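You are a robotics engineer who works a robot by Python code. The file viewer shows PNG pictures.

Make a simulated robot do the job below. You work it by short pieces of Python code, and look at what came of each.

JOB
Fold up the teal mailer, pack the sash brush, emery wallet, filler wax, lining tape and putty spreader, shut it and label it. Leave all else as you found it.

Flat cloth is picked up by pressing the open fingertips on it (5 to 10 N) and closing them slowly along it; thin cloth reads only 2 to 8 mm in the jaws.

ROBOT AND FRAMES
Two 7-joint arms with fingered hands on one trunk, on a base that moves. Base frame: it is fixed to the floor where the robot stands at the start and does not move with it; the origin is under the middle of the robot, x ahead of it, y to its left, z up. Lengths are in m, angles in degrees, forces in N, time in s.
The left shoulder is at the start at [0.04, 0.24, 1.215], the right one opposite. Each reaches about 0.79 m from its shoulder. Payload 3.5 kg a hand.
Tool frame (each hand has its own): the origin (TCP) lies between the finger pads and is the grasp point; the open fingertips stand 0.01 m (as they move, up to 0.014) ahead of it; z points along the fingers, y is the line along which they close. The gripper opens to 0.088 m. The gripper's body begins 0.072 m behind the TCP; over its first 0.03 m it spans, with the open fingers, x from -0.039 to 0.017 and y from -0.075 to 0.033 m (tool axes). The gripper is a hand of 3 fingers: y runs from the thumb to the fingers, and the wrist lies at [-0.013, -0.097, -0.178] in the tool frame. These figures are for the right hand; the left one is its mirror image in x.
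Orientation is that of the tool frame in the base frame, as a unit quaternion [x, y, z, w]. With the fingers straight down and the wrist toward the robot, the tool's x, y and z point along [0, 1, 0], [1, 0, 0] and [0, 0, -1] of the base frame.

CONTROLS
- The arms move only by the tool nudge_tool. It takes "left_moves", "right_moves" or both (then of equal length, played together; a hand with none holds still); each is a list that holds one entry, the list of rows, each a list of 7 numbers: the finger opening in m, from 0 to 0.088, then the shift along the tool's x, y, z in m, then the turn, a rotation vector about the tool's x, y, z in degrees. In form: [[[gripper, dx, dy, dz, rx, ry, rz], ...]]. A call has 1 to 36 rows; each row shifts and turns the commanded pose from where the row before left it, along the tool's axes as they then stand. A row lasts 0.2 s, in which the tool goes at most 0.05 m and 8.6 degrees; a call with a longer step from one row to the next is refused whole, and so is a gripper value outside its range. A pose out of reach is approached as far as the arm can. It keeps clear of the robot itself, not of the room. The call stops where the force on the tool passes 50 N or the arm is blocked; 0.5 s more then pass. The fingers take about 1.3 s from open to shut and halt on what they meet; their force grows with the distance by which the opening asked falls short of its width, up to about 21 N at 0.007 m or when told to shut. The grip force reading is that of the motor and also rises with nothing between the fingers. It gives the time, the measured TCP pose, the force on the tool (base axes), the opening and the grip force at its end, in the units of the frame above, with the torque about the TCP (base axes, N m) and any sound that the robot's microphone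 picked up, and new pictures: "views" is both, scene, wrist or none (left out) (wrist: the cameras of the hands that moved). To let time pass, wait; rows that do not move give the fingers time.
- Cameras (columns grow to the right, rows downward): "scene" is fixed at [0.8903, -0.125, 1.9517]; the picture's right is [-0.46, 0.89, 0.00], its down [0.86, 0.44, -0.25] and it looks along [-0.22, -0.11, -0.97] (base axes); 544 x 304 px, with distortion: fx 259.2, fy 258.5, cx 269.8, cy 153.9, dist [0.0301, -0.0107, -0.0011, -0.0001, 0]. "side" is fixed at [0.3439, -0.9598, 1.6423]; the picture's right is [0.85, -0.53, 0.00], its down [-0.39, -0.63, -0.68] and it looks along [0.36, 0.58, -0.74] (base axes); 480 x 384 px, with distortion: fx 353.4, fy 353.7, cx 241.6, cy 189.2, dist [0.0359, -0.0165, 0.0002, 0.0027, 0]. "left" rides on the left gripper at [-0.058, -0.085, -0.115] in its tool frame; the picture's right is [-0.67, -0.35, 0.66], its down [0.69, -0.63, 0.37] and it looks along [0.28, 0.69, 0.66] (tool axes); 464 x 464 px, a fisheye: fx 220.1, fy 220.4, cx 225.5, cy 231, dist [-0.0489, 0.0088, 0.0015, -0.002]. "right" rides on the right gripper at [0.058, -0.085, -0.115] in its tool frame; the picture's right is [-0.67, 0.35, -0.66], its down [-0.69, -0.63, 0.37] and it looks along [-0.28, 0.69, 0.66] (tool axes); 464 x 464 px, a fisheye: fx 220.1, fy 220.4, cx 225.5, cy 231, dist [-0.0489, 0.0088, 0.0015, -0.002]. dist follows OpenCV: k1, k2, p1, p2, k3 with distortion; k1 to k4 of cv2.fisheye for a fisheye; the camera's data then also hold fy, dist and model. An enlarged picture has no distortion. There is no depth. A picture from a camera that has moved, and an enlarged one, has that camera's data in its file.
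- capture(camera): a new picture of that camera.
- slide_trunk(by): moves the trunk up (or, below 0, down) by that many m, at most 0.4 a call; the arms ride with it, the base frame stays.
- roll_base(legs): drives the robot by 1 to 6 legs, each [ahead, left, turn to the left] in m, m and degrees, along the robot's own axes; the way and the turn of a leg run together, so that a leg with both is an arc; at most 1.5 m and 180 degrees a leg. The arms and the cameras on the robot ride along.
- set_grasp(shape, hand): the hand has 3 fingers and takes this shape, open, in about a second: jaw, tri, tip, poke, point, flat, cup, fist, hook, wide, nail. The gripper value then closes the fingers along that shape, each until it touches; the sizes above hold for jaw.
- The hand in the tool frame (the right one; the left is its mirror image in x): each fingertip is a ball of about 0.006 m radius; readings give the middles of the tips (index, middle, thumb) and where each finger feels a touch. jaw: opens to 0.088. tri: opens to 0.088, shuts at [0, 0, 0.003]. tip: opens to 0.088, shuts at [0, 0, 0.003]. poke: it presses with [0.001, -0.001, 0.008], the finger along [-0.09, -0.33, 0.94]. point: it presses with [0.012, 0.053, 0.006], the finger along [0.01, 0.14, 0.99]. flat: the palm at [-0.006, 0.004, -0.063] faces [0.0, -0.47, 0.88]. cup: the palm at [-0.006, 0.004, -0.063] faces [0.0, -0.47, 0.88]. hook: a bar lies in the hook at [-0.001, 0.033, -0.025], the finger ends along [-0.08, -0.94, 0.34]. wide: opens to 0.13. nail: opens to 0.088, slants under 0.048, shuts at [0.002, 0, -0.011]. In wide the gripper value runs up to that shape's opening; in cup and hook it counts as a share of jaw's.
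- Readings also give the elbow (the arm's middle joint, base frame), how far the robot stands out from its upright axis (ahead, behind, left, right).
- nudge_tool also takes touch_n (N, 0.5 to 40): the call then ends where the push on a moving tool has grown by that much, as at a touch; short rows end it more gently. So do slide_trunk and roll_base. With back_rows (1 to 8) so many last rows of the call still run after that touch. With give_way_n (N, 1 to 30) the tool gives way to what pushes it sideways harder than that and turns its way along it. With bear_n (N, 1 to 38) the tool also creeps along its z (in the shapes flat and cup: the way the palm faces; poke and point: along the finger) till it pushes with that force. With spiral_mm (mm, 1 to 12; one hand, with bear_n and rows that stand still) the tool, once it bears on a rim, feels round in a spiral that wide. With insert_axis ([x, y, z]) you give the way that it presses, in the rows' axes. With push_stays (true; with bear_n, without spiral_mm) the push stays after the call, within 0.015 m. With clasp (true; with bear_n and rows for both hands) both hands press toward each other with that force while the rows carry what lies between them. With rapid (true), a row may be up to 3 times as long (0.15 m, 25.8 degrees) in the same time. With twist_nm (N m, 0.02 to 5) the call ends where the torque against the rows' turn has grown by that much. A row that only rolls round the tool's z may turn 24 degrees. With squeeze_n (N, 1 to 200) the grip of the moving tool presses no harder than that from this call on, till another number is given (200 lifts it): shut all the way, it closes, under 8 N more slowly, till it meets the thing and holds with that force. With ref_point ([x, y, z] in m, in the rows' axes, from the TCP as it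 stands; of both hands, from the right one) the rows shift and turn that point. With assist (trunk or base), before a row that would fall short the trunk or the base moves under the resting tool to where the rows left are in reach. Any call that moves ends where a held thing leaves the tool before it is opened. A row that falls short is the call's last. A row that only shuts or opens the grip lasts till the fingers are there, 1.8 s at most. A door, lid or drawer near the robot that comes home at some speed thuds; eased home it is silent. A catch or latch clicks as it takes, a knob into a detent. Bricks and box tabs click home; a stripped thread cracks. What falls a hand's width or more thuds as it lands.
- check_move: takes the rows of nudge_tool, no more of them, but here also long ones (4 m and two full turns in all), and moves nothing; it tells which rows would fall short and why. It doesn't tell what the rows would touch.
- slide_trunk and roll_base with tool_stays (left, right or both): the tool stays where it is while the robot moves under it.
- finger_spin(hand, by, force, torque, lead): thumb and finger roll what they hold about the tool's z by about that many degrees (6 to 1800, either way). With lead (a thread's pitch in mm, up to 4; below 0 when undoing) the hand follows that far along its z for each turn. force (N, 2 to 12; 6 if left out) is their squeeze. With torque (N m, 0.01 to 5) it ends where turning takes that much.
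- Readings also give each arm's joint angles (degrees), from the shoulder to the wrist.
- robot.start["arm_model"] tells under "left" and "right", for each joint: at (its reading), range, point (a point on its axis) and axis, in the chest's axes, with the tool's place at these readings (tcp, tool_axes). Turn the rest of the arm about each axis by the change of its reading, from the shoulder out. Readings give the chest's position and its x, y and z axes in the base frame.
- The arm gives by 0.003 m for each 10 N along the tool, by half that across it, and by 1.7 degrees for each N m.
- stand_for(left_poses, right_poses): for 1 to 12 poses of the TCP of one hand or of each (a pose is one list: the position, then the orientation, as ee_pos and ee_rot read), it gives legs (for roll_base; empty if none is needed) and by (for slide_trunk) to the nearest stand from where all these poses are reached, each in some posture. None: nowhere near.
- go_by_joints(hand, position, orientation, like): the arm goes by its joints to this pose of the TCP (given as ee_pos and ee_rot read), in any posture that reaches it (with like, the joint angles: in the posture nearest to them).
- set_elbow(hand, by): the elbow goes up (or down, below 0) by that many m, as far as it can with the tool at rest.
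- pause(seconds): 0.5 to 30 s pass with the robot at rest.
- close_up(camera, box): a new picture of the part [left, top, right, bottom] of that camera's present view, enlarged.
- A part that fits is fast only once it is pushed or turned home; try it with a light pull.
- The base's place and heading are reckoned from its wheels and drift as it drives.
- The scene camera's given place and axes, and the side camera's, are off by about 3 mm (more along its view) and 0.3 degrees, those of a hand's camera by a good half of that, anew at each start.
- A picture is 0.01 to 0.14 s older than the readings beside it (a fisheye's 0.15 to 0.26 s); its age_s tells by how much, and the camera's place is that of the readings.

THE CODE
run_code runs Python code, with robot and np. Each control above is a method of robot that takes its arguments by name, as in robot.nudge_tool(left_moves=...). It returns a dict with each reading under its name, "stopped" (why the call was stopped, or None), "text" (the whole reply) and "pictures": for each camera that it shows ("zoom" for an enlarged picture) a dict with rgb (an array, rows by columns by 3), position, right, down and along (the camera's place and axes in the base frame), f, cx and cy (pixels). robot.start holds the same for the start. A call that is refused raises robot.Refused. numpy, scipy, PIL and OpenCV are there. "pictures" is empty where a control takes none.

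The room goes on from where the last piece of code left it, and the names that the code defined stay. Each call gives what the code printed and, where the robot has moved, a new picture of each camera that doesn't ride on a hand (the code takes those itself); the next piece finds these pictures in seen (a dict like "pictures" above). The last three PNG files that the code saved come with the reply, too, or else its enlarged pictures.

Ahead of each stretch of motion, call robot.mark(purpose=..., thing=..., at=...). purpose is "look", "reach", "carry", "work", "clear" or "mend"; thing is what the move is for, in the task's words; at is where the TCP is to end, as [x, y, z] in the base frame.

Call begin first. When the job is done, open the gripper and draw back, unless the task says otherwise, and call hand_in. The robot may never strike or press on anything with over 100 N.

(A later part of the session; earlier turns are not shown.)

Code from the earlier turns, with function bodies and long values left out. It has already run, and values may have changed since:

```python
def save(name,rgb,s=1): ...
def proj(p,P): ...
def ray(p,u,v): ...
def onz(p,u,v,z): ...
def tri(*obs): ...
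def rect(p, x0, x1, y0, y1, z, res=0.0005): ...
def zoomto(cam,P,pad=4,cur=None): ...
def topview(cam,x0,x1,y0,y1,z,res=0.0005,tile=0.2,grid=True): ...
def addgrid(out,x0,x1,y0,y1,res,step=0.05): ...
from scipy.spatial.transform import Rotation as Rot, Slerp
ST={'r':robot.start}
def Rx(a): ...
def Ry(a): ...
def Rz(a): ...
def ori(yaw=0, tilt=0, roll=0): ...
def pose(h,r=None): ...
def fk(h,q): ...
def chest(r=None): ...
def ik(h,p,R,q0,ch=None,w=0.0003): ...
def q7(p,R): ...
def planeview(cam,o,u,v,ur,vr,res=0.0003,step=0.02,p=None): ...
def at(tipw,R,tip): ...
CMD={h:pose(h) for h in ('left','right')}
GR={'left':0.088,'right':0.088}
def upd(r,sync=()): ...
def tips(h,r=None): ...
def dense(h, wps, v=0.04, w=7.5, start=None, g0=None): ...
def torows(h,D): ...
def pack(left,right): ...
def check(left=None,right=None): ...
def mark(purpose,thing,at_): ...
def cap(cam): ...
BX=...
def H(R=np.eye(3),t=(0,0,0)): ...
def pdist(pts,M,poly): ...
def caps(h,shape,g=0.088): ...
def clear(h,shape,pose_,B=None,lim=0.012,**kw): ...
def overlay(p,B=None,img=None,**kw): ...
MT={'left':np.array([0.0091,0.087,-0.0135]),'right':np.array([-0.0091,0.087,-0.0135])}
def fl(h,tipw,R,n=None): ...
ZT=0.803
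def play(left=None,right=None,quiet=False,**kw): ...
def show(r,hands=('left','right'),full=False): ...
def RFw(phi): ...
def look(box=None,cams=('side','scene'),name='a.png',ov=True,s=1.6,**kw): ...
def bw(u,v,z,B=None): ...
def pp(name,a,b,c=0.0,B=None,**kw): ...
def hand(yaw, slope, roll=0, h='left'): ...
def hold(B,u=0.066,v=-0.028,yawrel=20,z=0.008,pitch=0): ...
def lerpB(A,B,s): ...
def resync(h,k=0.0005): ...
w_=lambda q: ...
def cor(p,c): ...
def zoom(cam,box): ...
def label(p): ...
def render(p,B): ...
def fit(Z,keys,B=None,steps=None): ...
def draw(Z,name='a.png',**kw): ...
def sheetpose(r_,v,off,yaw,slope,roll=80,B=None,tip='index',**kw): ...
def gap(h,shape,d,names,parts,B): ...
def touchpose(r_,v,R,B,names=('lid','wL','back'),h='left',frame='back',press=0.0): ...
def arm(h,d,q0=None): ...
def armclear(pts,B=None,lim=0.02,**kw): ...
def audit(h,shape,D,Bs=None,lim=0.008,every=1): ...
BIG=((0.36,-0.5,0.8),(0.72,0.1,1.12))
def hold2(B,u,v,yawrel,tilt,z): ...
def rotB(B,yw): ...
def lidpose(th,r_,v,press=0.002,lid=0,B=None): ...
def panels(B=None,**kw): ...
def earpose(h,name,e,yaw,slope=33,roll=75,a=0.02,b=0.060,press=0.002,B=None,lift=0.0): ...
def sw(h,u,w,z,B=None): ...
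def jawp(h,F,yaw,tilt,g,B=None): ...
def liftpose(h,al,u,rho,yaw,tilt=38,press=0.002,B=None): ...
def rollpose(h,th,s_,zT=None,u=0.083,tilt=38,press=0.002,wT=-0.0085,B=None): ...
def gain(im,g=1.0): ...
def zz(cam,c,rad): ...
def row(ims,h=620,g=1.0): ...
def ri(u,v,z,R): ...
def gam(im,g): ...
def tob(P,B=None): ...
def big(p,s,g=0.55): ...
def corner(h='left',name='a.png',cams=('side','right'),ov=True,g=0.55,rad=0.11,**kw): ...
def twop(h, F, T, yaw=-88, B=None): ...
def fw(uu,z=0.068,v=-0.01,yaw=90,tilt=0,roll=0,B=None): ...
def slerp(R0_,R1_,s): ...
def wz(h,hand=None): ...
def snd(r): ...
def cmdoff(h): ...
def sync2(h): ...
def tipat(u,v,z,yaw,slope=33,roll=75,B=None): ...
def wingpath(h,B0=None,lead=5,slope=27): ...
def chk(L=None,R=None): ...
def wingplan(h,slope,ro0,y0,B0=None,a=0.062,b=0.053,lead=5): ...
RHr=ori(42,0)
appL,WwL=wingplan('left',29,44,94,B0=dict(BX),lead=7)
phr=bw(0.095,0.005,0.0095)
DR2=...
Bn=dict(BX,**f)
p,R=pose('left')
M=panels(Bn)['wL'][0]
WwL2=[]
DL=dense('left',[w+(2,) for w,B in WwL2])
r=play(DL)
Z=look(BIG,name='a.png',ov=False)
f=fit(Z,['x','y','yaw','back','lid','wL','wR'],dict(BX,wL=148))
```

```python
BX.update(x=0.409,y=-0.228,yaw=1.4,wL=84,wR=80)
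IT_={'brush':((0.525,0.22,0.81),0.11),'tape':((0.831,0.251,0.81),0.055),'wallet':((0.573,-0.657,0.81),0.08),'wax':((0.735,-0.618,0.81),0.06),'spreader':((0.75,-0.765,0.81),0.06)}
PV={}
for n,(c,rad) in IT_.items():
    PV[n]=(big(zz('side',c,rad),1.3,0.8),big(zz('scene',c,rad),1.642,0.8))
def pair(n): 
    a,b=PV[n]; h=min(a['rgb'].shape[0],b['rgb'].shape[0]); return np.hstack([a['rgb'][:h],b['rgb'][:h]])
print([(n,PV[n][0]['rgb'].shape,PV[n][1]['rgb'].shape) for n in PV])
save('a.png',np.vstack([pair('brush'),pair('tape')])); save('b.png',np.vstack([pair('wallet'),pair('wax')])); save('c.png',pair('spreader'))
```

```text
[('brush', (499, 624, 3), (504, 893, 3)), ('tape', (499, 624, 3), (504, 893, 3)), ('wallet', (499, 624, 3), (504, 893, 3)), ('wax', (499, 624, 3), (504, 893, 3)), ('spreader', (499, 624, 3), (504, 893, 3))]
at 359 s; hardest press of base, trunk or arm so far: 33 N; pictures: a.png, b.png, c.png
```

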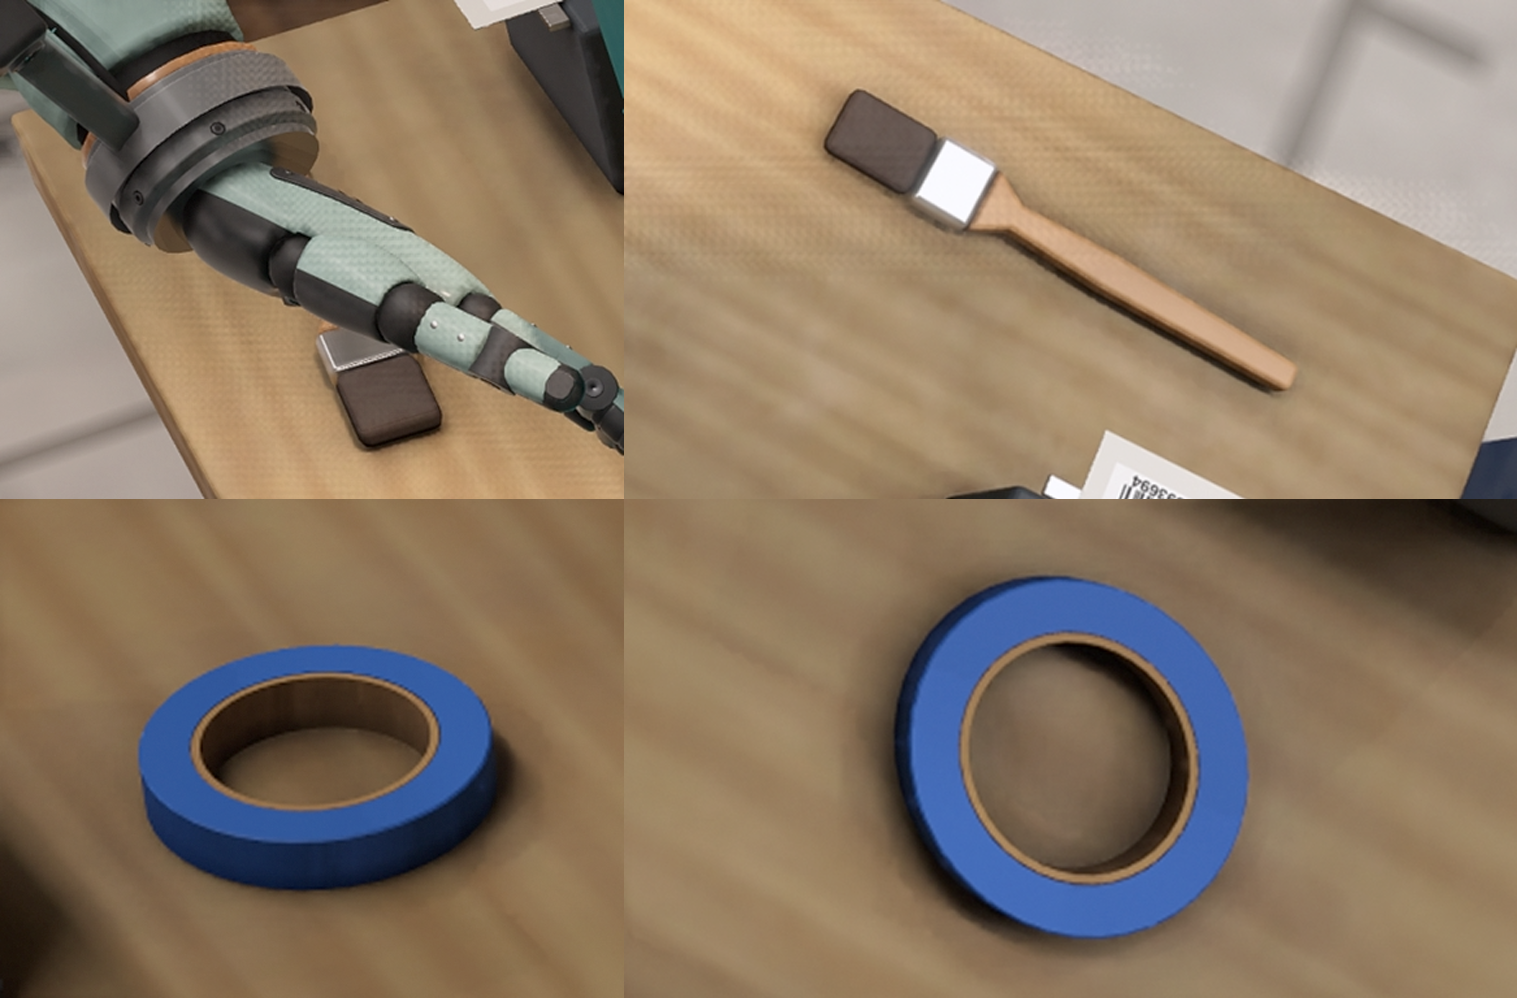

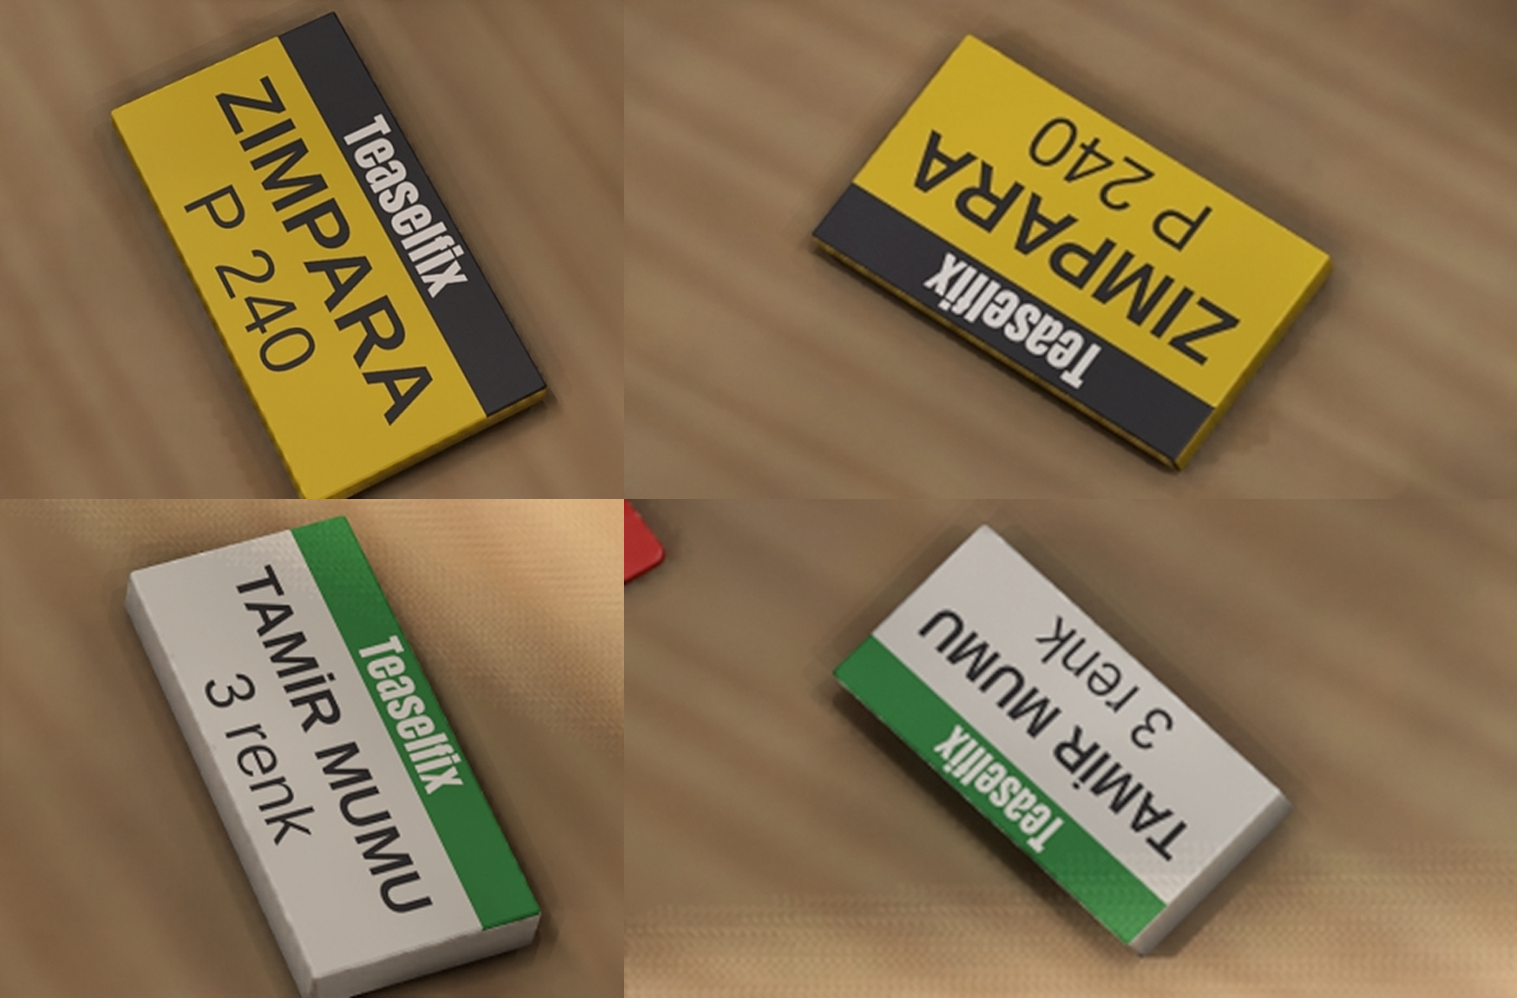

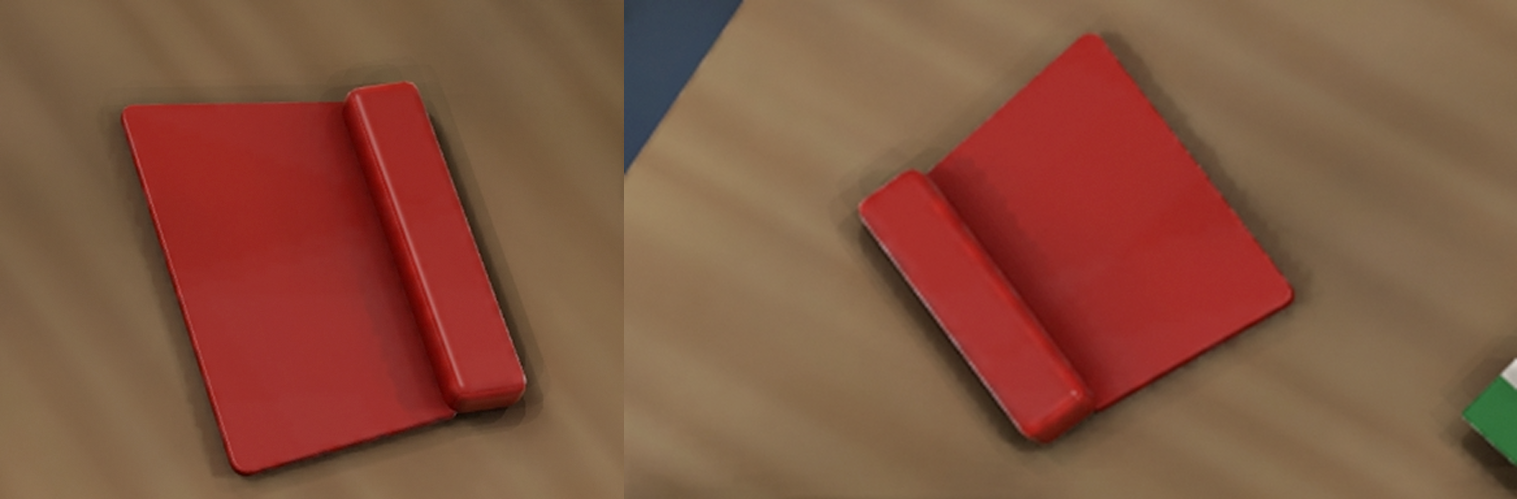

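```python
def T2(n,s,c,row_=0):
    a,b=PV[n]; X,e=tri((a,s[0],s[1]-499*row_),(b,c[0]-624,c[1]-499*row_)); return X,max(e)
def rep(n,prs,row_=0):
    P=[]
    for s,c in prs:
        X,e=T2(n,s,c,row_); P.append(X); print(n,X.round(4),e)
    return np.array(P)
Pw=rep('wallet',[((111,111),(1329,257)),((333,12),(1174,457)),((546,387),(813,235)),((279,37),(1213,407)),((488,416),(854,184))])
print('wallet 4th',onz(PV['wallet'][1],968-624,35,Pw[:,2].mean()))
Px=rep('wax',[((131,574),(1279,793)),((345,517),(1131,944)),((540,913),(834,672)),((313,980),(984,525))],1)
Ps=rep('spreader',[((125,108),(1291,298)),((240,470),(1095,36)),((358,93),(1078,397)),((410,86),(1043,430)),((462,392),(908,178)),((520,383),(864,208))])
Pt=rep('tape',[((315,741),(1079,758))],1)
Pb=rep('brush',[((366,433),(857,93)),((438,413),(829,143))])
b=PV['brush'][1]
for nm,px in [('bristle a',(858,92)),('bristle b',(826,146)),('ferrule a',(947,139)),('ferrule b',(916,198)),('ferrule c',(997,168)),('ferrule d',(966,226)),('neck a',(1023,205)),('neck b',(1009,230)),('mid a',(1150,277)),('mid b',(1133,308)),('end',(1290,378))]:
    print(nm,onz(b,px[0]-624,px[1],0.813).round(4))
b=PV['tape'][1]
for px in [(1079,577),(1079,937),(910,745),(1248,765),(970,750),(1188,765)]: print('tape',onz(b,px[0]-624,px[1]-499,Pt[0][2]).round(4))
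a=PV['tape'][0]; print(onz(a,315,843-499,0.816),onz(a,315,888-499,0.803))
a=PV['wax'][0]; print('wax h',[onz(a,540,913-499,z).round(4) for z in (0.813,0.816,0.819)],onz(a,535,942-499,0.803))
a=PV['wallet'][0]; print('wallet h',[onz(a,546,387,z).round(4) for z in (0.808,0.811,0.814)],onz(a,544,401,0.803))
a=PV['spreader'][0]; print('spr h',[onz(a,520,383,z).round(4) for z in (0.808,0.811,0.814)],onz(a,519,404,0.803))
```

```text
wallet [ 0.544  -0.5965  0.8097] 0.0001
wallet [ 0.6121 -0.6037  0.8106] 0.0002
wallet [ 0.6013 -0.7217  0.8092] 0.0
wallet [ 0.5952 -0.602   0.8101] 0.0002
wallet [ 0.5839 -0.7199  0.8092] 0.0002
wallet 4th [ 0.5327 -0.7153  0.8097]
wax [ 0.7242 -0.572   0.813 ] 0.0002
wax [ 0.7669 -0.5828  0.8127] 0.0006
wax [ 0.7446 -0.6692  0.8133] 0.0004
wax [ 0.7017 -0.6583  0.8129] 0.0001
spreader [ 0.7382 -0.72    0.8039] 0.0002
spreader [ 0.7072 -0.7909  0.8031] 0.0006
spreader [ 0.7787 -0.7448  0.8107] 0.0006
spreader [ 0.7889 -0.7486  0.8096] 0.0015
spreader [ 0.7534 -0.8041  0.81  ] 0.0001
spreader [ 0.7638 -0.8086  0.8106] 0.0004
tape [0.8321 0.2529 0.8125] 0.0005
brush [0.5067 0.1219 0.8089] 0.0005
brush [0.5315 0.1193 0.8093] 0.0012
bristle a [0.507  0.1215 0.813 ]
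bristle b [0.5331 0.1185 0.813 ]
ferrule a [0.5085 0.1601 0.813 ]
ferrule b [0.5361 0.1581 0.813 ]
ferrule c [0.5102 0.1821 0.813 ]
ferrule d [0.5374 0.1799 0.813 ]
neck a [0.5193 0.1967 0.813 ]
neck b [0.5311 0.1955 0.813 ]
mid a [0.5231 0.2515 0.813 ]
mid b [0.5375 0.25   0.813 ]
end [0.5351 0.3141 0.813 ]
tape [0.7978 0.2392 0.8125]
tape [0.8647 0.2668 0.8125]
tape [0.8458 0.2202 0.8125]
tape [0.8166 0.2856 0.8125]
tape [0.8409 0.232  0.8125]
tape [0.8224 0.2743 0.8125]
[0.8145 0.2146 0.816 ] [0.815  0.2187 0.803 ]
wax h [array([ 0.7451, -0.6693,  0.813 ]), array([ 0.7436, -0.6703,  0.816 ]), array([ 0.7422, -0.6714,  0.819 ])] [ 0.7453 -0.6699  0.803 ]
wallet h [array([ 0.6016, -0.7214,  0.808 ]), array([ 0.6007, -0.7222,  0.811 ]), array([ 0.5998, -0.7231,  0.814 ])] [ 0.6005 -0.7227  0.803 ]
spr h [array([ 0.7654, -0.8083,  0.808 ]), array([ 0.7639, -0.8089,  0.811 ]), array([ 0.7624, -0.8094,  0.814 ])] [ 0.7647 -0.8105  0.803 ]
at 359 s; hardest press of base, trunk or arm so far: 33 N; pictures: none, as the robot has not moved
```

```python
ITEM=dict(brush=((0.523,0.171),-4.7),wallet=((0.5725,-0.6593),-5.4),wax=((0.7343,-0.6206),-14.3),tape=((0.8316,0.253),10),spreader=((0.771,-0.7765),-22.8))
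SLOT=dict(brush=(0.120,-0.047),wallet=(0.060,0.044),wax=(0.062,-0.062),tape=(0.068,0.05),spreader=(0.11,-0.055))
HAND=dict(brush='left',wallet='right',wax='right',tape='left',spreader='right')
def withchest(dx,dy=0):
    r0=ST['r']; r1=dict(r0); r1['chest position']=list(np.array(r0['chest position'])+[dx,dy,0]); ST['r']=r1; return r0
for dx,bx in [(0.06,0.48),(0.085,0.50)]:
    r0=withchest(dx); B=dict(BX,x=bx); print('dx',dx,'box',bx)
    for n,(xy,yw) in ITEM.items():
        h=HAND[n]; q0=np.array([60,45,-60,90,-60,60,0.]) 
        for lab,d in (('pick',(np.array([*xy,0.812]),ori(yw))),('place',(bw(*SLOT[n],0.01,B),ori(B['yaw']+(0 if n!='tape' else -25))))):
            q,e,pts=arm(h,d,None); print(' ',n,lab,q.round(0).astype(int),round(e,3),pts[3].round(2))
    ST['r']=r0
def q7_(d): return list(map(float,d[0]))+list(map(float,Rot.from_matrix(d[1]).as_quat()))
B=dict(BX,x=0.49); LP=[];RP=[]
for n,(xy,yw) in ITEM.items():
    (LP if HAND[n]=='left' else RP).extend([q7_((np.array([*xy,0.812]),ori(yw))),q7_((bw(*SLOT[n],0.01,B),ori(B['yaw']+(0 if n!='tape' else -25))))])
print(robot.stand_for(left_poses=LP,right_poses=RP)['text'])
```

```text
dx 0.06 box 0.48
  brush pick [ 112  107 -145  129   25  -29   92] 0.0 [0.26 0.3  1.2 ]
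  brush place [ 133    6 -132  102   78  -51  153] 0.0 [ 0.47 -0.12  1.24]
  wallet pick [ -2  59  11 117  68 -78  47] 0.0 [ 0.2  -0.73  0.95]
  wallet place [  35    0  -47  114   39 -138  103] 0.0 [ 0.35 -0.42  0.84]
  wax pick [ 46  68 -40  89  65 -68  68] 0.0 [ 0.37 -0.71  1.02]
  wax place [  36   24  -45  129   55 -136  109] 0.0 [ 0.37 -0.54  0.86]
  tape pick [ 74  55 -70  34 101 -45  17] 0.0 [0.46 0.19 1.06]
  tape place [ 126   29 -136  128   37  -55  154] 0.0 [0.5  0.   1.25]
  spreader pick [ 53  64 -36  51  76 -57  37] 0.0 [ 0.4  -0.69  1.03]
  spreader place [  49   31  -51  120   59 -123  111] 0.0 [ 0.42 -0.56  0.91]
dx 0.085 box 0.5
  brush pick [  98  112 -132  133   24  -30   90] 0.0 [0.26 0.31 1.19]
  brush place [ 133    5 -132  102   78  -51  155] 0.0 [ 0.49 -0.12  1.24]
  wallet pick [ -6  54  16 121  69 -82  45] 0.0 [ 0.2  -0.71  0.94]
  wallet place [  34   -1  -47  115   38 -139  103] 0.0 [ 0.36 -0.42  0.84]
  wax pick [ 42  72 -40  95  65 -68  72] 0.0 [ 0.38 -0.72  1.03]
  wax place [  34   22  -44  130   54 -137  107] 0.0 [ 0.38 -0.54  0.85]
  tape pick [ 76  64 -85  50 102 -39  27] 0.0 [0.46 0.22 1.08]
  tape place [ 126   29 -135  129   37  -57  155] 0.0 [0.53 0.   1.25]
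  spreader pick [ 47  69 -36  61  76 -57  43] 0.0 [ 0.4  -0.71  1.03]
  spreader place [  48   30  -50  121   59 -125  112] 0.0 [ 0.44 -0.56  0.91]
legs: None
by: None
at 359 s; hardest press of base, trunk or arm so far: 33 N; pictures: scene, side
```

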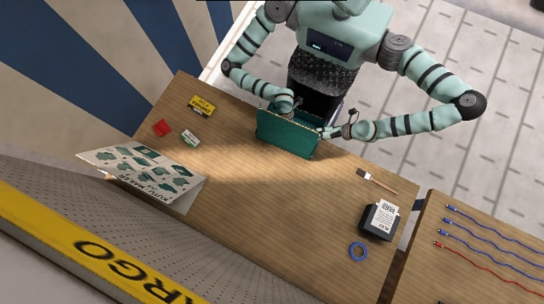

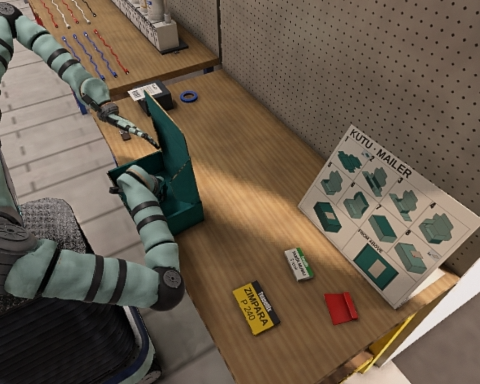

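```python
def sf(L=None,R=None):
    kw={}
    if L: kw['left_poses']=[q7_(d) for d in L]
    if R: kw['right_poses']=[q7_(d) for d in R]
    return robot.stand_for(**kw)['text'].replace('\n',' ')
B=dict(BX,x=0.49)
for n,(xy,yw) in ITEM.items():
    h=HAND[n]; pk=(np.array([*xy,0.812]),ori(yw)); pl_=(bw(*SLOT[n],0.01,B),ori(B['yaw']+(0 if n!='tape' else -25)))
    k='L' if h=='left' else 'R'
    print(n,'pick',sf(**{k:[pk]}),'| place',sf(**{k:[pl_]}),'| both',sf(**{k:[pk,pl_]}))
```

```text
brush pick legs: [] by: 0.0 | place legs: [] by: -0.1 | both legs: [] by: -0.1
wallet pick legs: [] by: 0.0 | place legs: [] by: 0.0 | both legs: [] by: 0.0
wax pick legs: [] by: -0.1 | place legs: [] by: 0.0 | both legs: [] by: -0.1
tape pick legs: [[0.15, 0.0, 0.0]] by: -0.1 | place legs: [] by: 0.0 | both legs: [[0.15, 0.075, 0.0]] by: 0.0
spreader pick legs: [[0.075, -0.075, 0.0]] by: -0.1 | place legs: [] by: 0.0 | both legs: [[0.075, -0.075, 0.0]] by: -0.1
at 359 s; hardest press of base, trunk or arm so far: 33 N; pictures: scene, side
```

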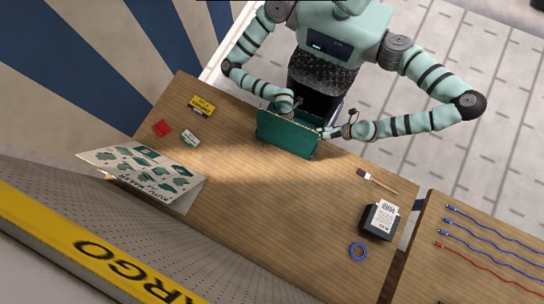

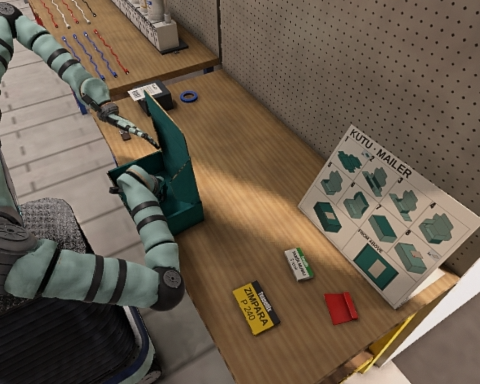

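```python
def longcheck(h,wps,shift=(0,0,0),full=False):
    D=[(np.array(w[0])-np.array(shift),w[1],0.05) for w in wps]
    rr=robot.check_move(**{h+'_moves':[torows(h,D)]}); return rr['text'].split('\n')[0][:260]
up=lambda d,z:(d[0]+np.array([0,0,z]),d[1])
sync2('right')
for dx,bx in [(0.06,0.49),(0.085,0.50),(0.085,0.53),(0.11,0.55)]:
    B=dict(BX,x=bx); print('dx',dx,'box',bx)
    for h in ('left','right'):
        w0=[(np.array([0.45+dx,0.05,0.98]),ori(-40,10))] if h=='left' else [(np.array([0.48+dx,-0.23,0.96]),ori(40,0))]
        for n,(xy,yw) in ITEM.items():
            if HAND[n]!=h: continue
            pk=(np.array([*xy,0.812]),ori(yw)); pl_=(bw(*SLOT[n],0.01,B),ori(B['yaw']+(0 if n!='tape' else -35)))
            print('  ',n,longcheck(h,w0+[up(pk,0.1),pk,up(pk,0.11),up(pl_,0.11),pl_],(dx,0,0)))
```

```text
dx 0.06 box 0.49
   brush left hand would fall short: row 1, 2, 3, 4, 5, 6 (row 1: joint 3, 7 at its end (1 is at the shoulder); short by 0.107 m and 36.0 degrees; the last pose is in reach with the trunk moved by -0.1 m; with assist the robot looks for a place from which the rows are 
   tape left hand would fall short: row 1, 2, 5, 6 (row 1: joint 3, 7 at its end (1 is at the shoulder); short by 0.107 m and 36.0 degrees; another posture of the arm reaches the last pose; with assist the robot looks for a place from which the rows are in reach)
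   wallet every row is in reach
   wax every row is in reach
   spreader every row is in reach
dx 0.085 box 0.5
   brush left hand would fall short: row 1, 2, 3, 4, 5, 6 (row 1: joint 3, 7 at its end (1 is at the shoulder); short by 0.107 m and 36.0 degrees; the last pose is in reach with the trunk moved by -0.1 m; with assist the robot looks for a place from which the rows are 
   tape left hand would fall short: row 1, 2, 5, 6 (row 1: joint 3, 7 at its end (1 is at the shoulder); short by 0.107 m and 36.0 degrees; another posture of the arm reaches the last pose; with assist the robot looks for a place from which the rows are in reach)
   wallet right hand would fall short: row 5 (row 5: joint 4 at its end (1 is at the shoulder); short by 0.299 m and 4.0 degrees; another posture of the arm reaches the last pose; with assist the robot looks for a place from which the rows are in reach)
   wax every row is in reach
   spreader every row is in reach
dx 0.085 box 0.53
   brush left hand would fall short: row 1, 2, 3, 4, 5, 6 (row 1: joint 3, 7 at its end (1 is at the shoulder); short by 0.107 m and 36.0 degrees; the last pose is in reach with the trunk moved by -0.1 m; with assist the robot looks for a place from which the rows are 
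   tape left hand would fall short: row 1, 2, 5, 6 (row 1: joint 3, 7 at its end (1 is at the shoulder); short by 0.107 m and 36.0 degrees; another posture of the arm reaches the last pose; with assist the robot looks for a place from which the rows are in reach)
   wallet every row is in reach
   wax every row is in reach
   spreader every row is in reach
dx 0.11 box 0.55
   brush left hand would fall short: row 1, 2, 3, 4, 5, 6 (row 1: joint 3, 7 at its end (1 is at the shoulder); short by 0.107 m and 36.0 degrees; the last pose is in reach with the trunk moved by -0.1 m; with assist the robot looks for a place from which the rows are 
   tape left hand would fall short: row 1, 2, 4, 5, 6 (row 1: joint 3, 7 at its end (1 is at the shoulder); short by 0.107 m and 36.0 degrees; another posture of the arm reaches the last pose; with assist the robot looks for a place from which the rows are in reach)
   wallet right hand would fall short: row 2, 5 (row 2: joint 4, 6 at its end (1 is at the shoulder); short by 0.265 m and 28.0 degrees; another posture of the arm reaches the last pose; with assist the robot looks for a place from which the rows are in reach)
   wax every row is in reach
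   spreader every row is in reach
at 359 s; hardest press of base, trunk or arm so far: 33 N; pictures: scene, side
```

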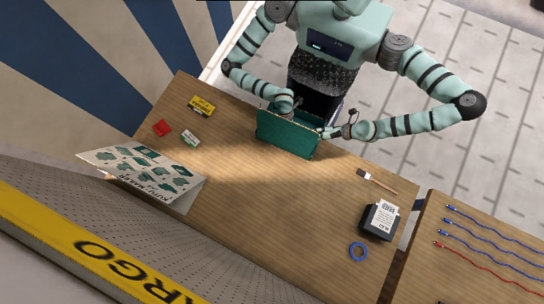

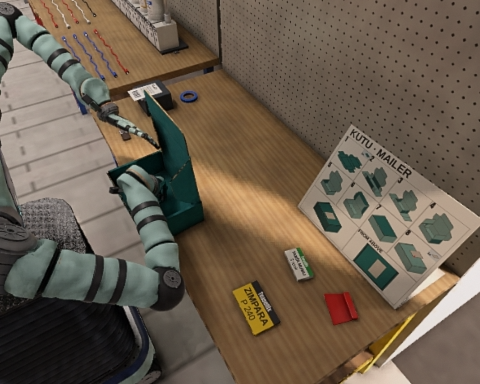

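```python
def tipatL(u,v,z,yaw,slope=29,roll=68,B=None):
    B=B or BX; R=hand(-yaw+B['yaw'],slope,roll,'left'); return (bw(u,v,z,B)-R@MT['left'],R,0.088)
DL=dense('left',[tipatL(0.118,0.108,0.137,68),tipatL(0.108,0.15,0.139,72,roll=60),tipatL(0.085,0.19,0.15,72,32,45)],v=0.03,w=8)
audit('left','flat',DL,lim=0.008)
pr,Rr=pose('right'); Rc=CMD['right'][1]; B3=dict(BX,x=0.52)
DR=[(CMD['right'][0],Rc,0.003)]*3+dense('right',[(pr+np.array([0,0,0.007]),Rc,0.003,1),(bw(0.127,-0.012,0.018),Rc,0.003,2),(bw(0.133,-0.012,0.018,B3),Rc,0.003,7)])
print([clear('right','jaw',d,lim=0.012) for d in DR[3:7]]); audit('right','jaw',DR[-1:],[B3],lim=0.015); print(chk(DL,DR))
```

```text
0 ['index-wL -6', 'middle-wL -6', 'thumb-wL 3'] [] [ 115   86 -125  130   -5   17  151] 0.0 elb [0.31 0.26 1.22]
1 ['index-wL -6', 'middle-wL -7', 'thumb-wL 5'] [] [ 116   89 -127  130  -10   24  148] 0.0 elb [0.29 0.27 1.22]
2 ['index-wL -6', 'middle-wL -6'] [] [ 117   92 -129  128  -16   31  144] 0.0 elb [0.28 0.27 1.22]
3 [] [] [ 117   96 -129  126  -22   38  139] 0.0 elb [0.26 0.28 1.22]
4 [] [] [ 120  101 -131  127  -33   42  139] 0.0 elb [0.23 0.29 1.22]
5 [] [] [ 122  107 -130  128  -43   47  138] 0.0 elb [0.21 0.3  1.21]
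[['index-floor 6', 'index-TABLE 8', 'middle-floor 5', 'middle-TABLE 7', 'thumb-floor 7', 'thumb-TABLE 8'], ['index-floor 8', 'index-TABLE 9', 'middle-floor 7', 'middle-TABLE 8', 'thumb-floor 8', 'thumb-TABLE 10'], ['index-floor 9', 'index-TABLE 11', 'middle-floor 8', 'middle-back 5', 'middle-TABLE 10', 'thumb-floor 10', 'thumb-TABLE 12'], ['palm-back 2', 'palm-lid -0', 'wrist-wR 5', 'index-floor 9', 'index-back 6', 'index-TABLE 11', 'middle-floor 8', 'middle-back -7', 'middle-lid -3', 'middle-TABLE 10', 'thumb-floor 10', 'thumb-TABLE 12']]
0 ['palm-back 12', 'palm-lid 10', 'wrist-wR 10', 'index-floor 9', 'index-TABLE 11', 'middle-floor 8', 'middle-back -1', 'middle-lid 8', 'middle-TABLE 10', 'thumb-floor 10', 'thumb-TABLE 12'] ['arm-wR 4'] [ 65  32 -52  87  70 -73  39] 0.0 elb [ 0.42 -0.54  0.98]
every row is in reach
at 359 s; hardest press of base, trunk or arm so far: 33 N; pictures: scene, side
```

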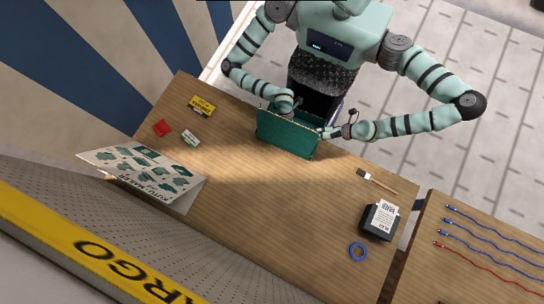

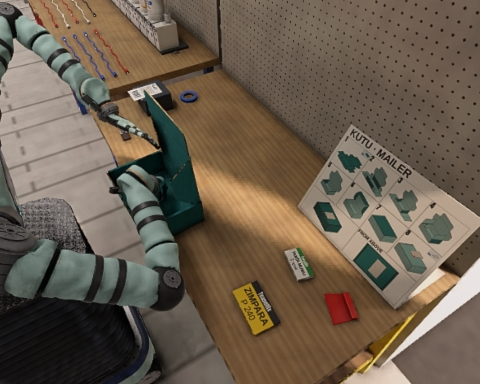

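```python
Rp=ori(28,6)
DR=[(CMD['right'][0],Rc,0.003)]*3+dense('right',[(pr+np.array([0,0,0.007]),Rc,0.003,1),(bw(0.124,-0.006,0.018),Rp,0.003,3),(bw(0.132,-0.006,0.018,B3),Rp,0.003,7)])
audit('right','jaw',DR[-1:],[B3],lim=0.012)
mark('carry','mailer: back onto the bench',DR[-1][0])
r=play(DL,DR)
BIG2=((0.46,-0.42,0.8),(0.76,-0.04,1.12))
Z=look(BIG2,name='a.png',ov=False)
f=fit(Z,['x','y','yaw','back','lid','wL','wR'],dict(B3)); draw(Z,'a.png',**f)
```

```text
0 ['index-floor 10', 'index-TABLE 12', 'middle-floor 9', 'middle-back -1', 'middle-lid 11', 'middle-TABLE 11', 'thumb-floor 9', 'thumb-TABLE 11'] [] [ 63  32 -54  93  54 -75  63] 0.0 elb [ 0.41 -0.54  0.97]
t 360.3 stopped: stopped in row 6 (right hand): the held thing left the tool; the commanded pose is now the measured one
  left [ 0.4355 -0.0297  0.9507] err [ 0.0197 -0.0428 -0.0002] 13.2 F [-0.6, 0.1, 0.2] T [0.02, 0.01, 0.0] gap 0.0804 gf 0.0 q [ 115   99 -126  126  -28   40  141]
  right [ 0.5084 -0.2205  0.8197] err [-0.1437  0.0103 -0.0028] 13.7 F [-0.4, -0.2, 0.9] T [-0.02, 0.03, 0.02] gap 0.0035 gf 0.0 q [ 57  36 -58 120  60 -90  72]
  + hardest press of base, trunk or arm so far : 33 N
fit {'x': 0.4151, 'y': -0.2276, 'yaw': 2.1, 'back': 88.4, 'lid': 10.3, 'wL': 85.3, 'wR': 79.3} 107123 33261
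at 360 s; hardest press of base, trunk or arm so far: 33 N; pictures: scene, side, a.png
```

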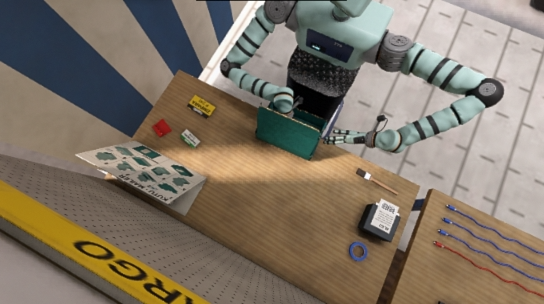

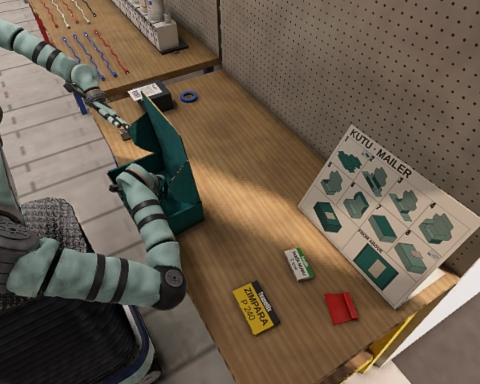

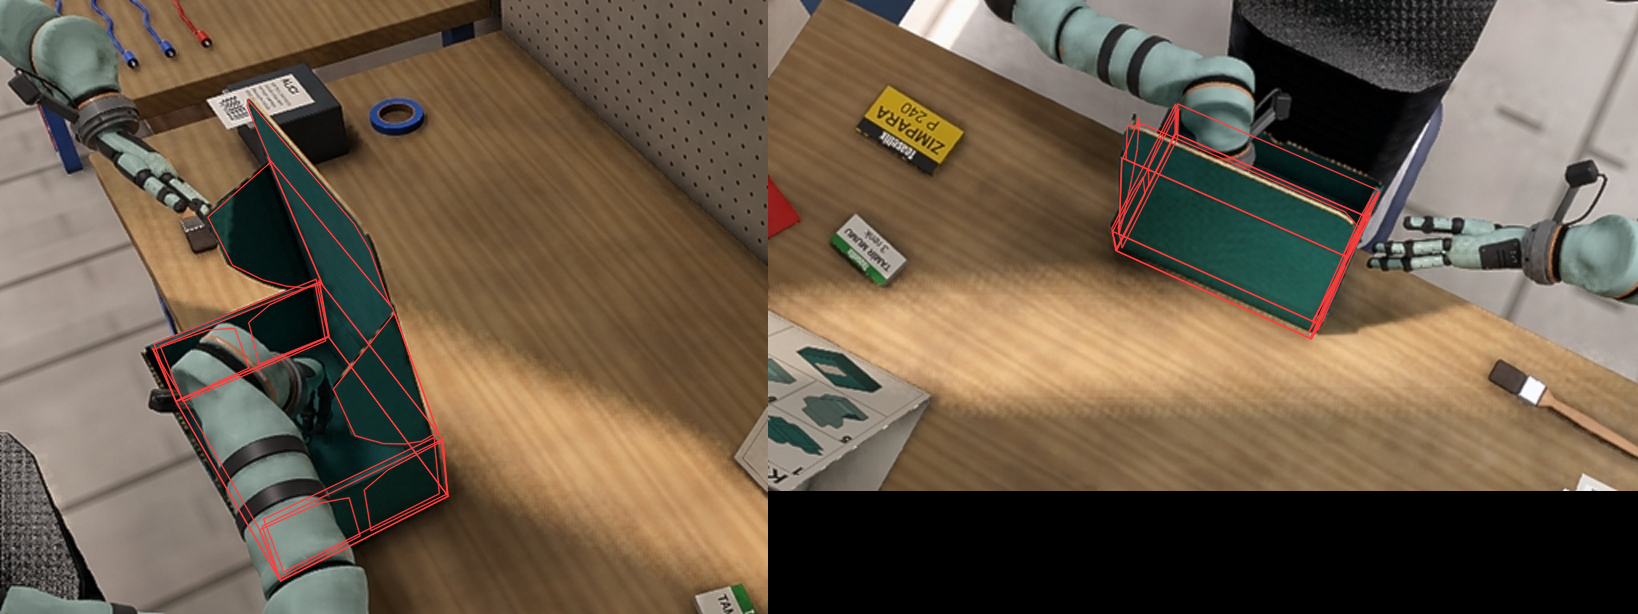

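```python
upd(r,sync=('left','right')); BX.update(wL=85,wR=79,lid=9)
DL=dense('left',[tipatL(0.085,0.19,0.15,72,32,45)],v=0.03,w=8)
DR=dense('right',[(bw(0.124,-0.006,0.018),Rp,0.003,3),(bw(0.132,-0.006,0.018,B3),Rp,0.003,7)])
r=play(DL,DR)
Z=look(BIG2,name='a.png',ov=False)
f=fit(Z,['x','y','yaw','back','lid','wL','wR'],dict(B3,wL=85,wR=79,lid=9)); draw(Z,'a.png',**f)
```

```text
t 363.5 stopped: None
  left [0.4128 0.0129 0.9519] err [-0.003  -0.0002  0.001 ] 0.5 F [0.0, 0.1, 0.5] T [-0.01, 0.01, 0.0] gap 0.0804 gf 0.1 q [ 118  108 -127  129  -45   47  138]
  right [ 0.65   -0.229   0.8228] err [-0.0021  0.0018  0.0003] 0.3 F [0.1, -0.6, -0.1] T [0.04, 0.02, -0.03] gap 0.0031 gf 0.2 q [ 63  31 -54  94  54 -76  64]
  + hardest press of base, trunk or arm so far : 33 N
fit {'x': 0.5155, 'y': -0.2353, 'yaw': 5.4, 'back': 88.4, 'lid': 9.5, 'wL': 86.8, 'wR': 76.3} 14255 7536
at 363 s; hardest press of base, trunk or arm so far: 33 N; pictures: scene, side, a.png
```

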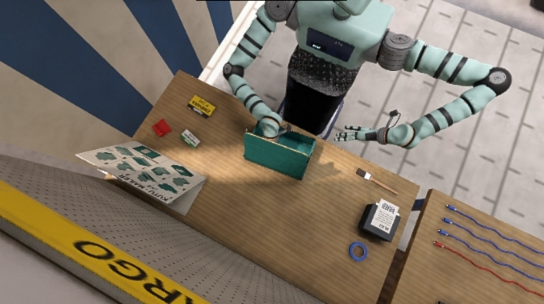

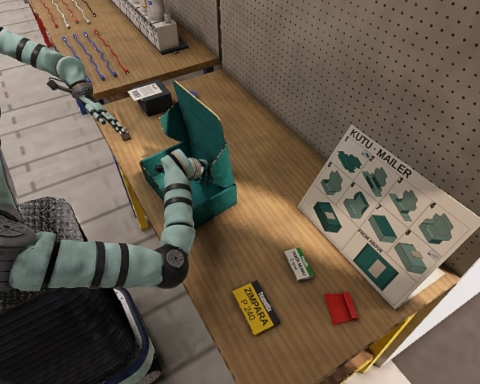

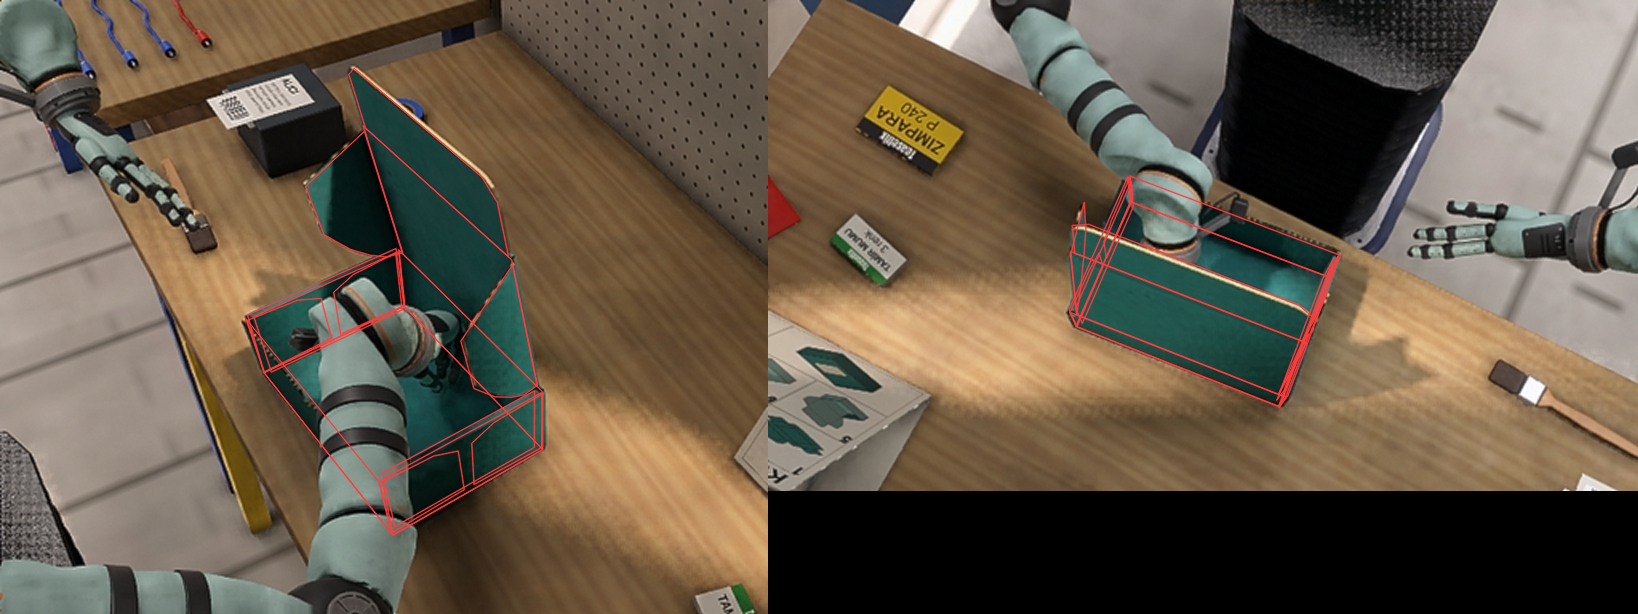

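```python
BX.update(f); BX['wR']=79
pkB=(np.array([0.523,0.171,ZT+0.0105]),ori(-4.7,1)); preB=up(pkB,0.075)
qn,e,pts=arm('left',preB,[15,65,-10,120,65,-75,50]); print(qn.round(0),e,pts[3])
q0=np.array(ST['r']['left_joint angles']); c_,C_=chest()
for s in np.linspace(0,1,9):
    P,Q,pp_=fk('left',q0+(qn-q0)*s); Pw=C_@P+c_; print(round(s,2),Pw.round(3),(C_@Q)[:,2].round(2),clear('left','jaw',(Pw,C_@Q,0.088),lim=0.03),(pp_@C_.T+c_)[3].round(2))
pkW=(np.array([0.5725,-0.6593,ZT+0.0105]),ori(-5.4,1)); preW=up(pkW,0.06)
pr,Rc=CMD['right']
DR=dense('right',[(bw(0.10,-0.006,0.04),Rc,0.003),(bw(0.06,-0.03,0.115),Rc,0.01),(bw(0.025,-0.11,0.135),ori(24,4),0.03),(np.array([0.545,-0.5,0.925]),ori(8,2),0.07),(preW[0],preW[1],0.086)],v=0.045)
audit('right','jaw',DR,lim=0.012); print(chk(None,DR))
```

```text
[  4.  74.   8. 122.  81. -77.  49.] 3.1626357633515606e-07 [0.164  0.307  1.0252]
0.0 [0.41  0.015 0.953] [-0.42 -0.43 -0.8 ] [] [0.2  0.3  1.21]
0.12 [ 0.466 -0.013  0.971] [-0.19 -0.51 -0.84] [] [0.22 0.3  1.21]
0.25 [ 0.519 -0.034  0.986] [ 0.04 -0.56 -0.83] [] [0.24 0.29 1.2 ]
0.38 [ 0.565 -0.04   0.996] [ 0.25 -0.55 -0.8 ] ['index-wL 28'] [0.26 0.29 1.17]
0.5 [ 0.601 -0.025  0.994] [ 0.4  -0.47 -0.79] [] [0.26 0.3  1.14]
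0.62 [0.619 0.009 0.978] [ 0.45 -0.34 -0.83] [] [0.26 0.3  1.11]
0.75 [0.613 0.058 0.949] [ 0.39 -0.19 -0.9 ] [] [0.24 0.3  1.07]
0.88 [0.581 0.114 0.916] [ 0.23 -0.08 -0.97] [] [0.21 0.31 1.05]
1.0 [0.523 0.171 0.888] [ 0.02 -0.   -1.  ] [] [0.16 0.31 1.03]
0 [] [] [ 61  34 -53 104  55 -83  70] 0.0 elb [ 0.41 -0.56  0.97]
1 [] [] [ 63  38 -51 112  62 -90  75] 0.0 elb [ 0.41 -0.58  0.99]
2 [] [] [ 66  43 -49 119  69 -96  80] 0.0 elb [ 0.41 -0.59  1.01]
3 [] [] [ 63  50 -46 125  74 -97  82] 0.0 elb [ 0.4  -0.63  1.02]
4 [] [] [ 61  58 -43 130  78 -96  82] 0.0 elb [ 0.37 -0.66  1.04]
5 [] [] [ 56  65 -39 132  79 -93  81] 0.0 elb [ 0.35 -0.69  1.05]
6 [] [] [ 51  71 -36 133  79 -89  80] 0.0 elb [ 0.32 -0.71  1.06]
7 [] [] [ 45  78 -32 132  79 -84  78] 0.0 elb [ 0.29 -0.73  1.07]
8 [] [] [ 39  84 -28 131  78 -78  76] 0.0 elb [ 0.26 -0.75  1.09]
9 [] [] [ 33  88 -26 127  76 -70  72] 0.0 elb [ 0.24 -0.75  1.11]
10 [] [] [ 28  91 -25 122  75 -63  68] 0.0 elb [ 0.22 -0.76  1.12]
11 [] [] [ 24  93 -24 117  74 -57  64] 0.0 elb [ 0.22 -0.76  1.12]
12 [] [] [ 22  94 -25 110  75 -53  60] 0.0 elb [ 0.21 -0.76  1.12]
every row is in reach
at 363 s; hardest press of base, trunk or arm so far: 33 N; pictures: scene, side
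```

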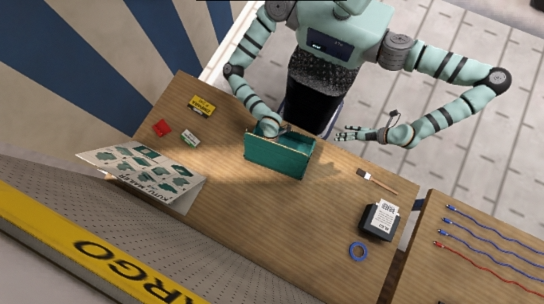

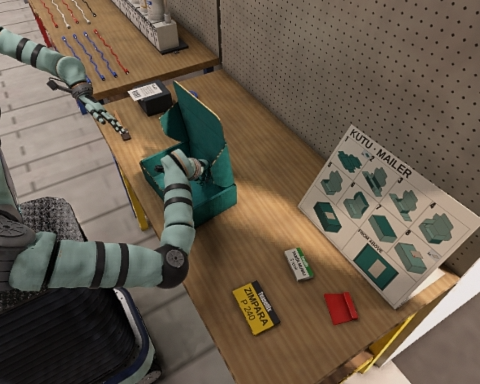

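```python
pl,Rl=CMD['left']
for via in ([],[(np.array([0.48,0.12,0.93]),slerp(Rl,preB[1],0.25),0.088)],[(np.array([0.52,0.16,0.92]),slerp(Rl,ori(-60,10),0.8),0.088)]):
    DL=dense('left',via+[(preB[0],preB[1],0.05),(pkB[0],pkB[1],0.05)],v=0.045,w=8); print(chk(DL,None))
audit('left','jaw',dense('left',[(preB[0],preB[1],0.05)],w=8),every=2)
for mid in [(np.array([0.47,0.11,0.94]),slerp(Rl,preB[1],0.3)),(np.array([0.50,0.14,0.93]),slerp(Rl,ori(-60,10),0.7))]:
    q0=None
    for d in dense('left',[mid+(0.088,)]): q0,e,pts=arm('left',d,q0)
    print('start',q0.round(0))
    for s in np.linspace(0,1,6):
        P,Q,pp_=fk('left',q0+(qn-q0)*s); Pw=C_@P+c_; print('  ',Pw.round(3),clear('left','jaw',(Pw,C_@Q,0.088),lim=0.04))
```

```text
every row is in reach
every row is in reach
every row is in reach
0 [] [] [ 118  109 -127  127  -52   44  146] 0.0 elb [0.19 0.3  1.21]
2 [] [] [ 117  112 -126  127  -72   38  165] 0.0 elb [0.18 0.3  1.2 ]
4 [] [] [-12 130  -8 123 -49  10 170] 0.0 elb [0.22 0.25 1.28]
6 [] [] [-25 145  -7 120 -21 -12 163] 0.0 elb [0.27 0.2  1.31]
start [ 118.  111. -126.  116.  -55.   49.  141.]
   [0.47 0.11 0.94] []
   [0.554 0.049 0.981] []
   [0.617 0.018 1.005] []
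   [0.645 0.041 0.99 ] []
   [0.616 0.102 0.938] []
   [0.523 0.171 0.888] []
start [ 114.  106. -126.  106.  -39.   54.   95.]
   [0.5  0.14 0.93] []
   [0.588 0.076 0.961] []
   [0.642 0.044 0.976] []
   [0.654 0.06  0.962] []
   [0.615 0.109 0.922] []
   [0.523 0.171 0.888] []
at 363 s; hardest press of base, trunk or arm so far: 33 N; pictures: scene, side
```

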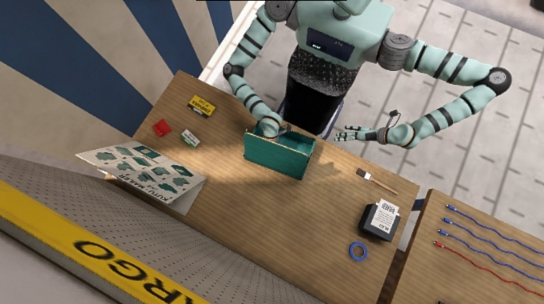

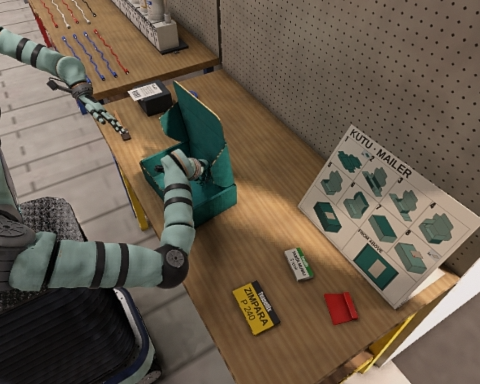

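```python
DL=dense('left',[(np.array([0.48,0.12,0.93]),slerp(Rl,preB[1],0.25),0.088,5)],v=0.045,w=8)
mark('reach','sash brush (left hand); emery wallet (right hand)',pkB[0])
r=play(DL,DR); r=upd(robot.set_grasp(shape='jaw',hand='left')); GR['left']=0.088
Z=look(BIG2,name='a.png',ov=False)
f=fit(Z,['x','y','yaw','front','back','lid','wL','wR'],dict(BX)); draw(Z,'a.png',**f); BX.update(f)
plB=(bw(0.120,-0.047,0.012),ori(BX['yaw'],1))
D=dense('left',[preB+(0.05,),pkB+(0.05,),up(pkB,0.115),(bw(0.04,0.14,0.125),ori(-2,1)),(bw(0.05,-0.03,0.12),plB[1]),up(plB,0.04),plB],v=0.048,w=8); print(chk(D,None))
```

```text
t 367.2 stopped: None
  left [0.4735 0.1189 0.9292] err [-0.0065 -0.0011 -0.0008] 0.5 F [-0.3, -0.7, 0.0] T [-0.01, 0.01, 0.0] gap 0.0804 gf 0.1 q [ 113  109 -125  112  -48   52  131]
  right [ 0.5724 -0.6581  0.8744] err [-0.0001  0.0012  0.0009] 0.3 F [-0.3, -0.2, -0.3] T [-0.02, 0.01, 0.01] gap 0.0814 gf 0.1 q [ 20  92 -21 111  76 -56  60]
  + hardest press of base, trunk or arm so far : 33 N
fit {'x': 0.5156, 'y': -0.2354, 'yaw': 5.6, 'front': 88.3, 'back': 88.4, 'lid': 9.6, 'wL': 86.8, 'wR': 76.2} 3038 2905
left hand would fall short: row 16, 17, 18, 19, 20, 21, 22, 23, 24 (row 16: joint 1, 2 at its end (1 is at the shoulder); short by 0.023 m and 0.0 deg
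at 368 s; hardest press of base, trunk or arm so far: 33 N; pictures: scene, side, a.png
```

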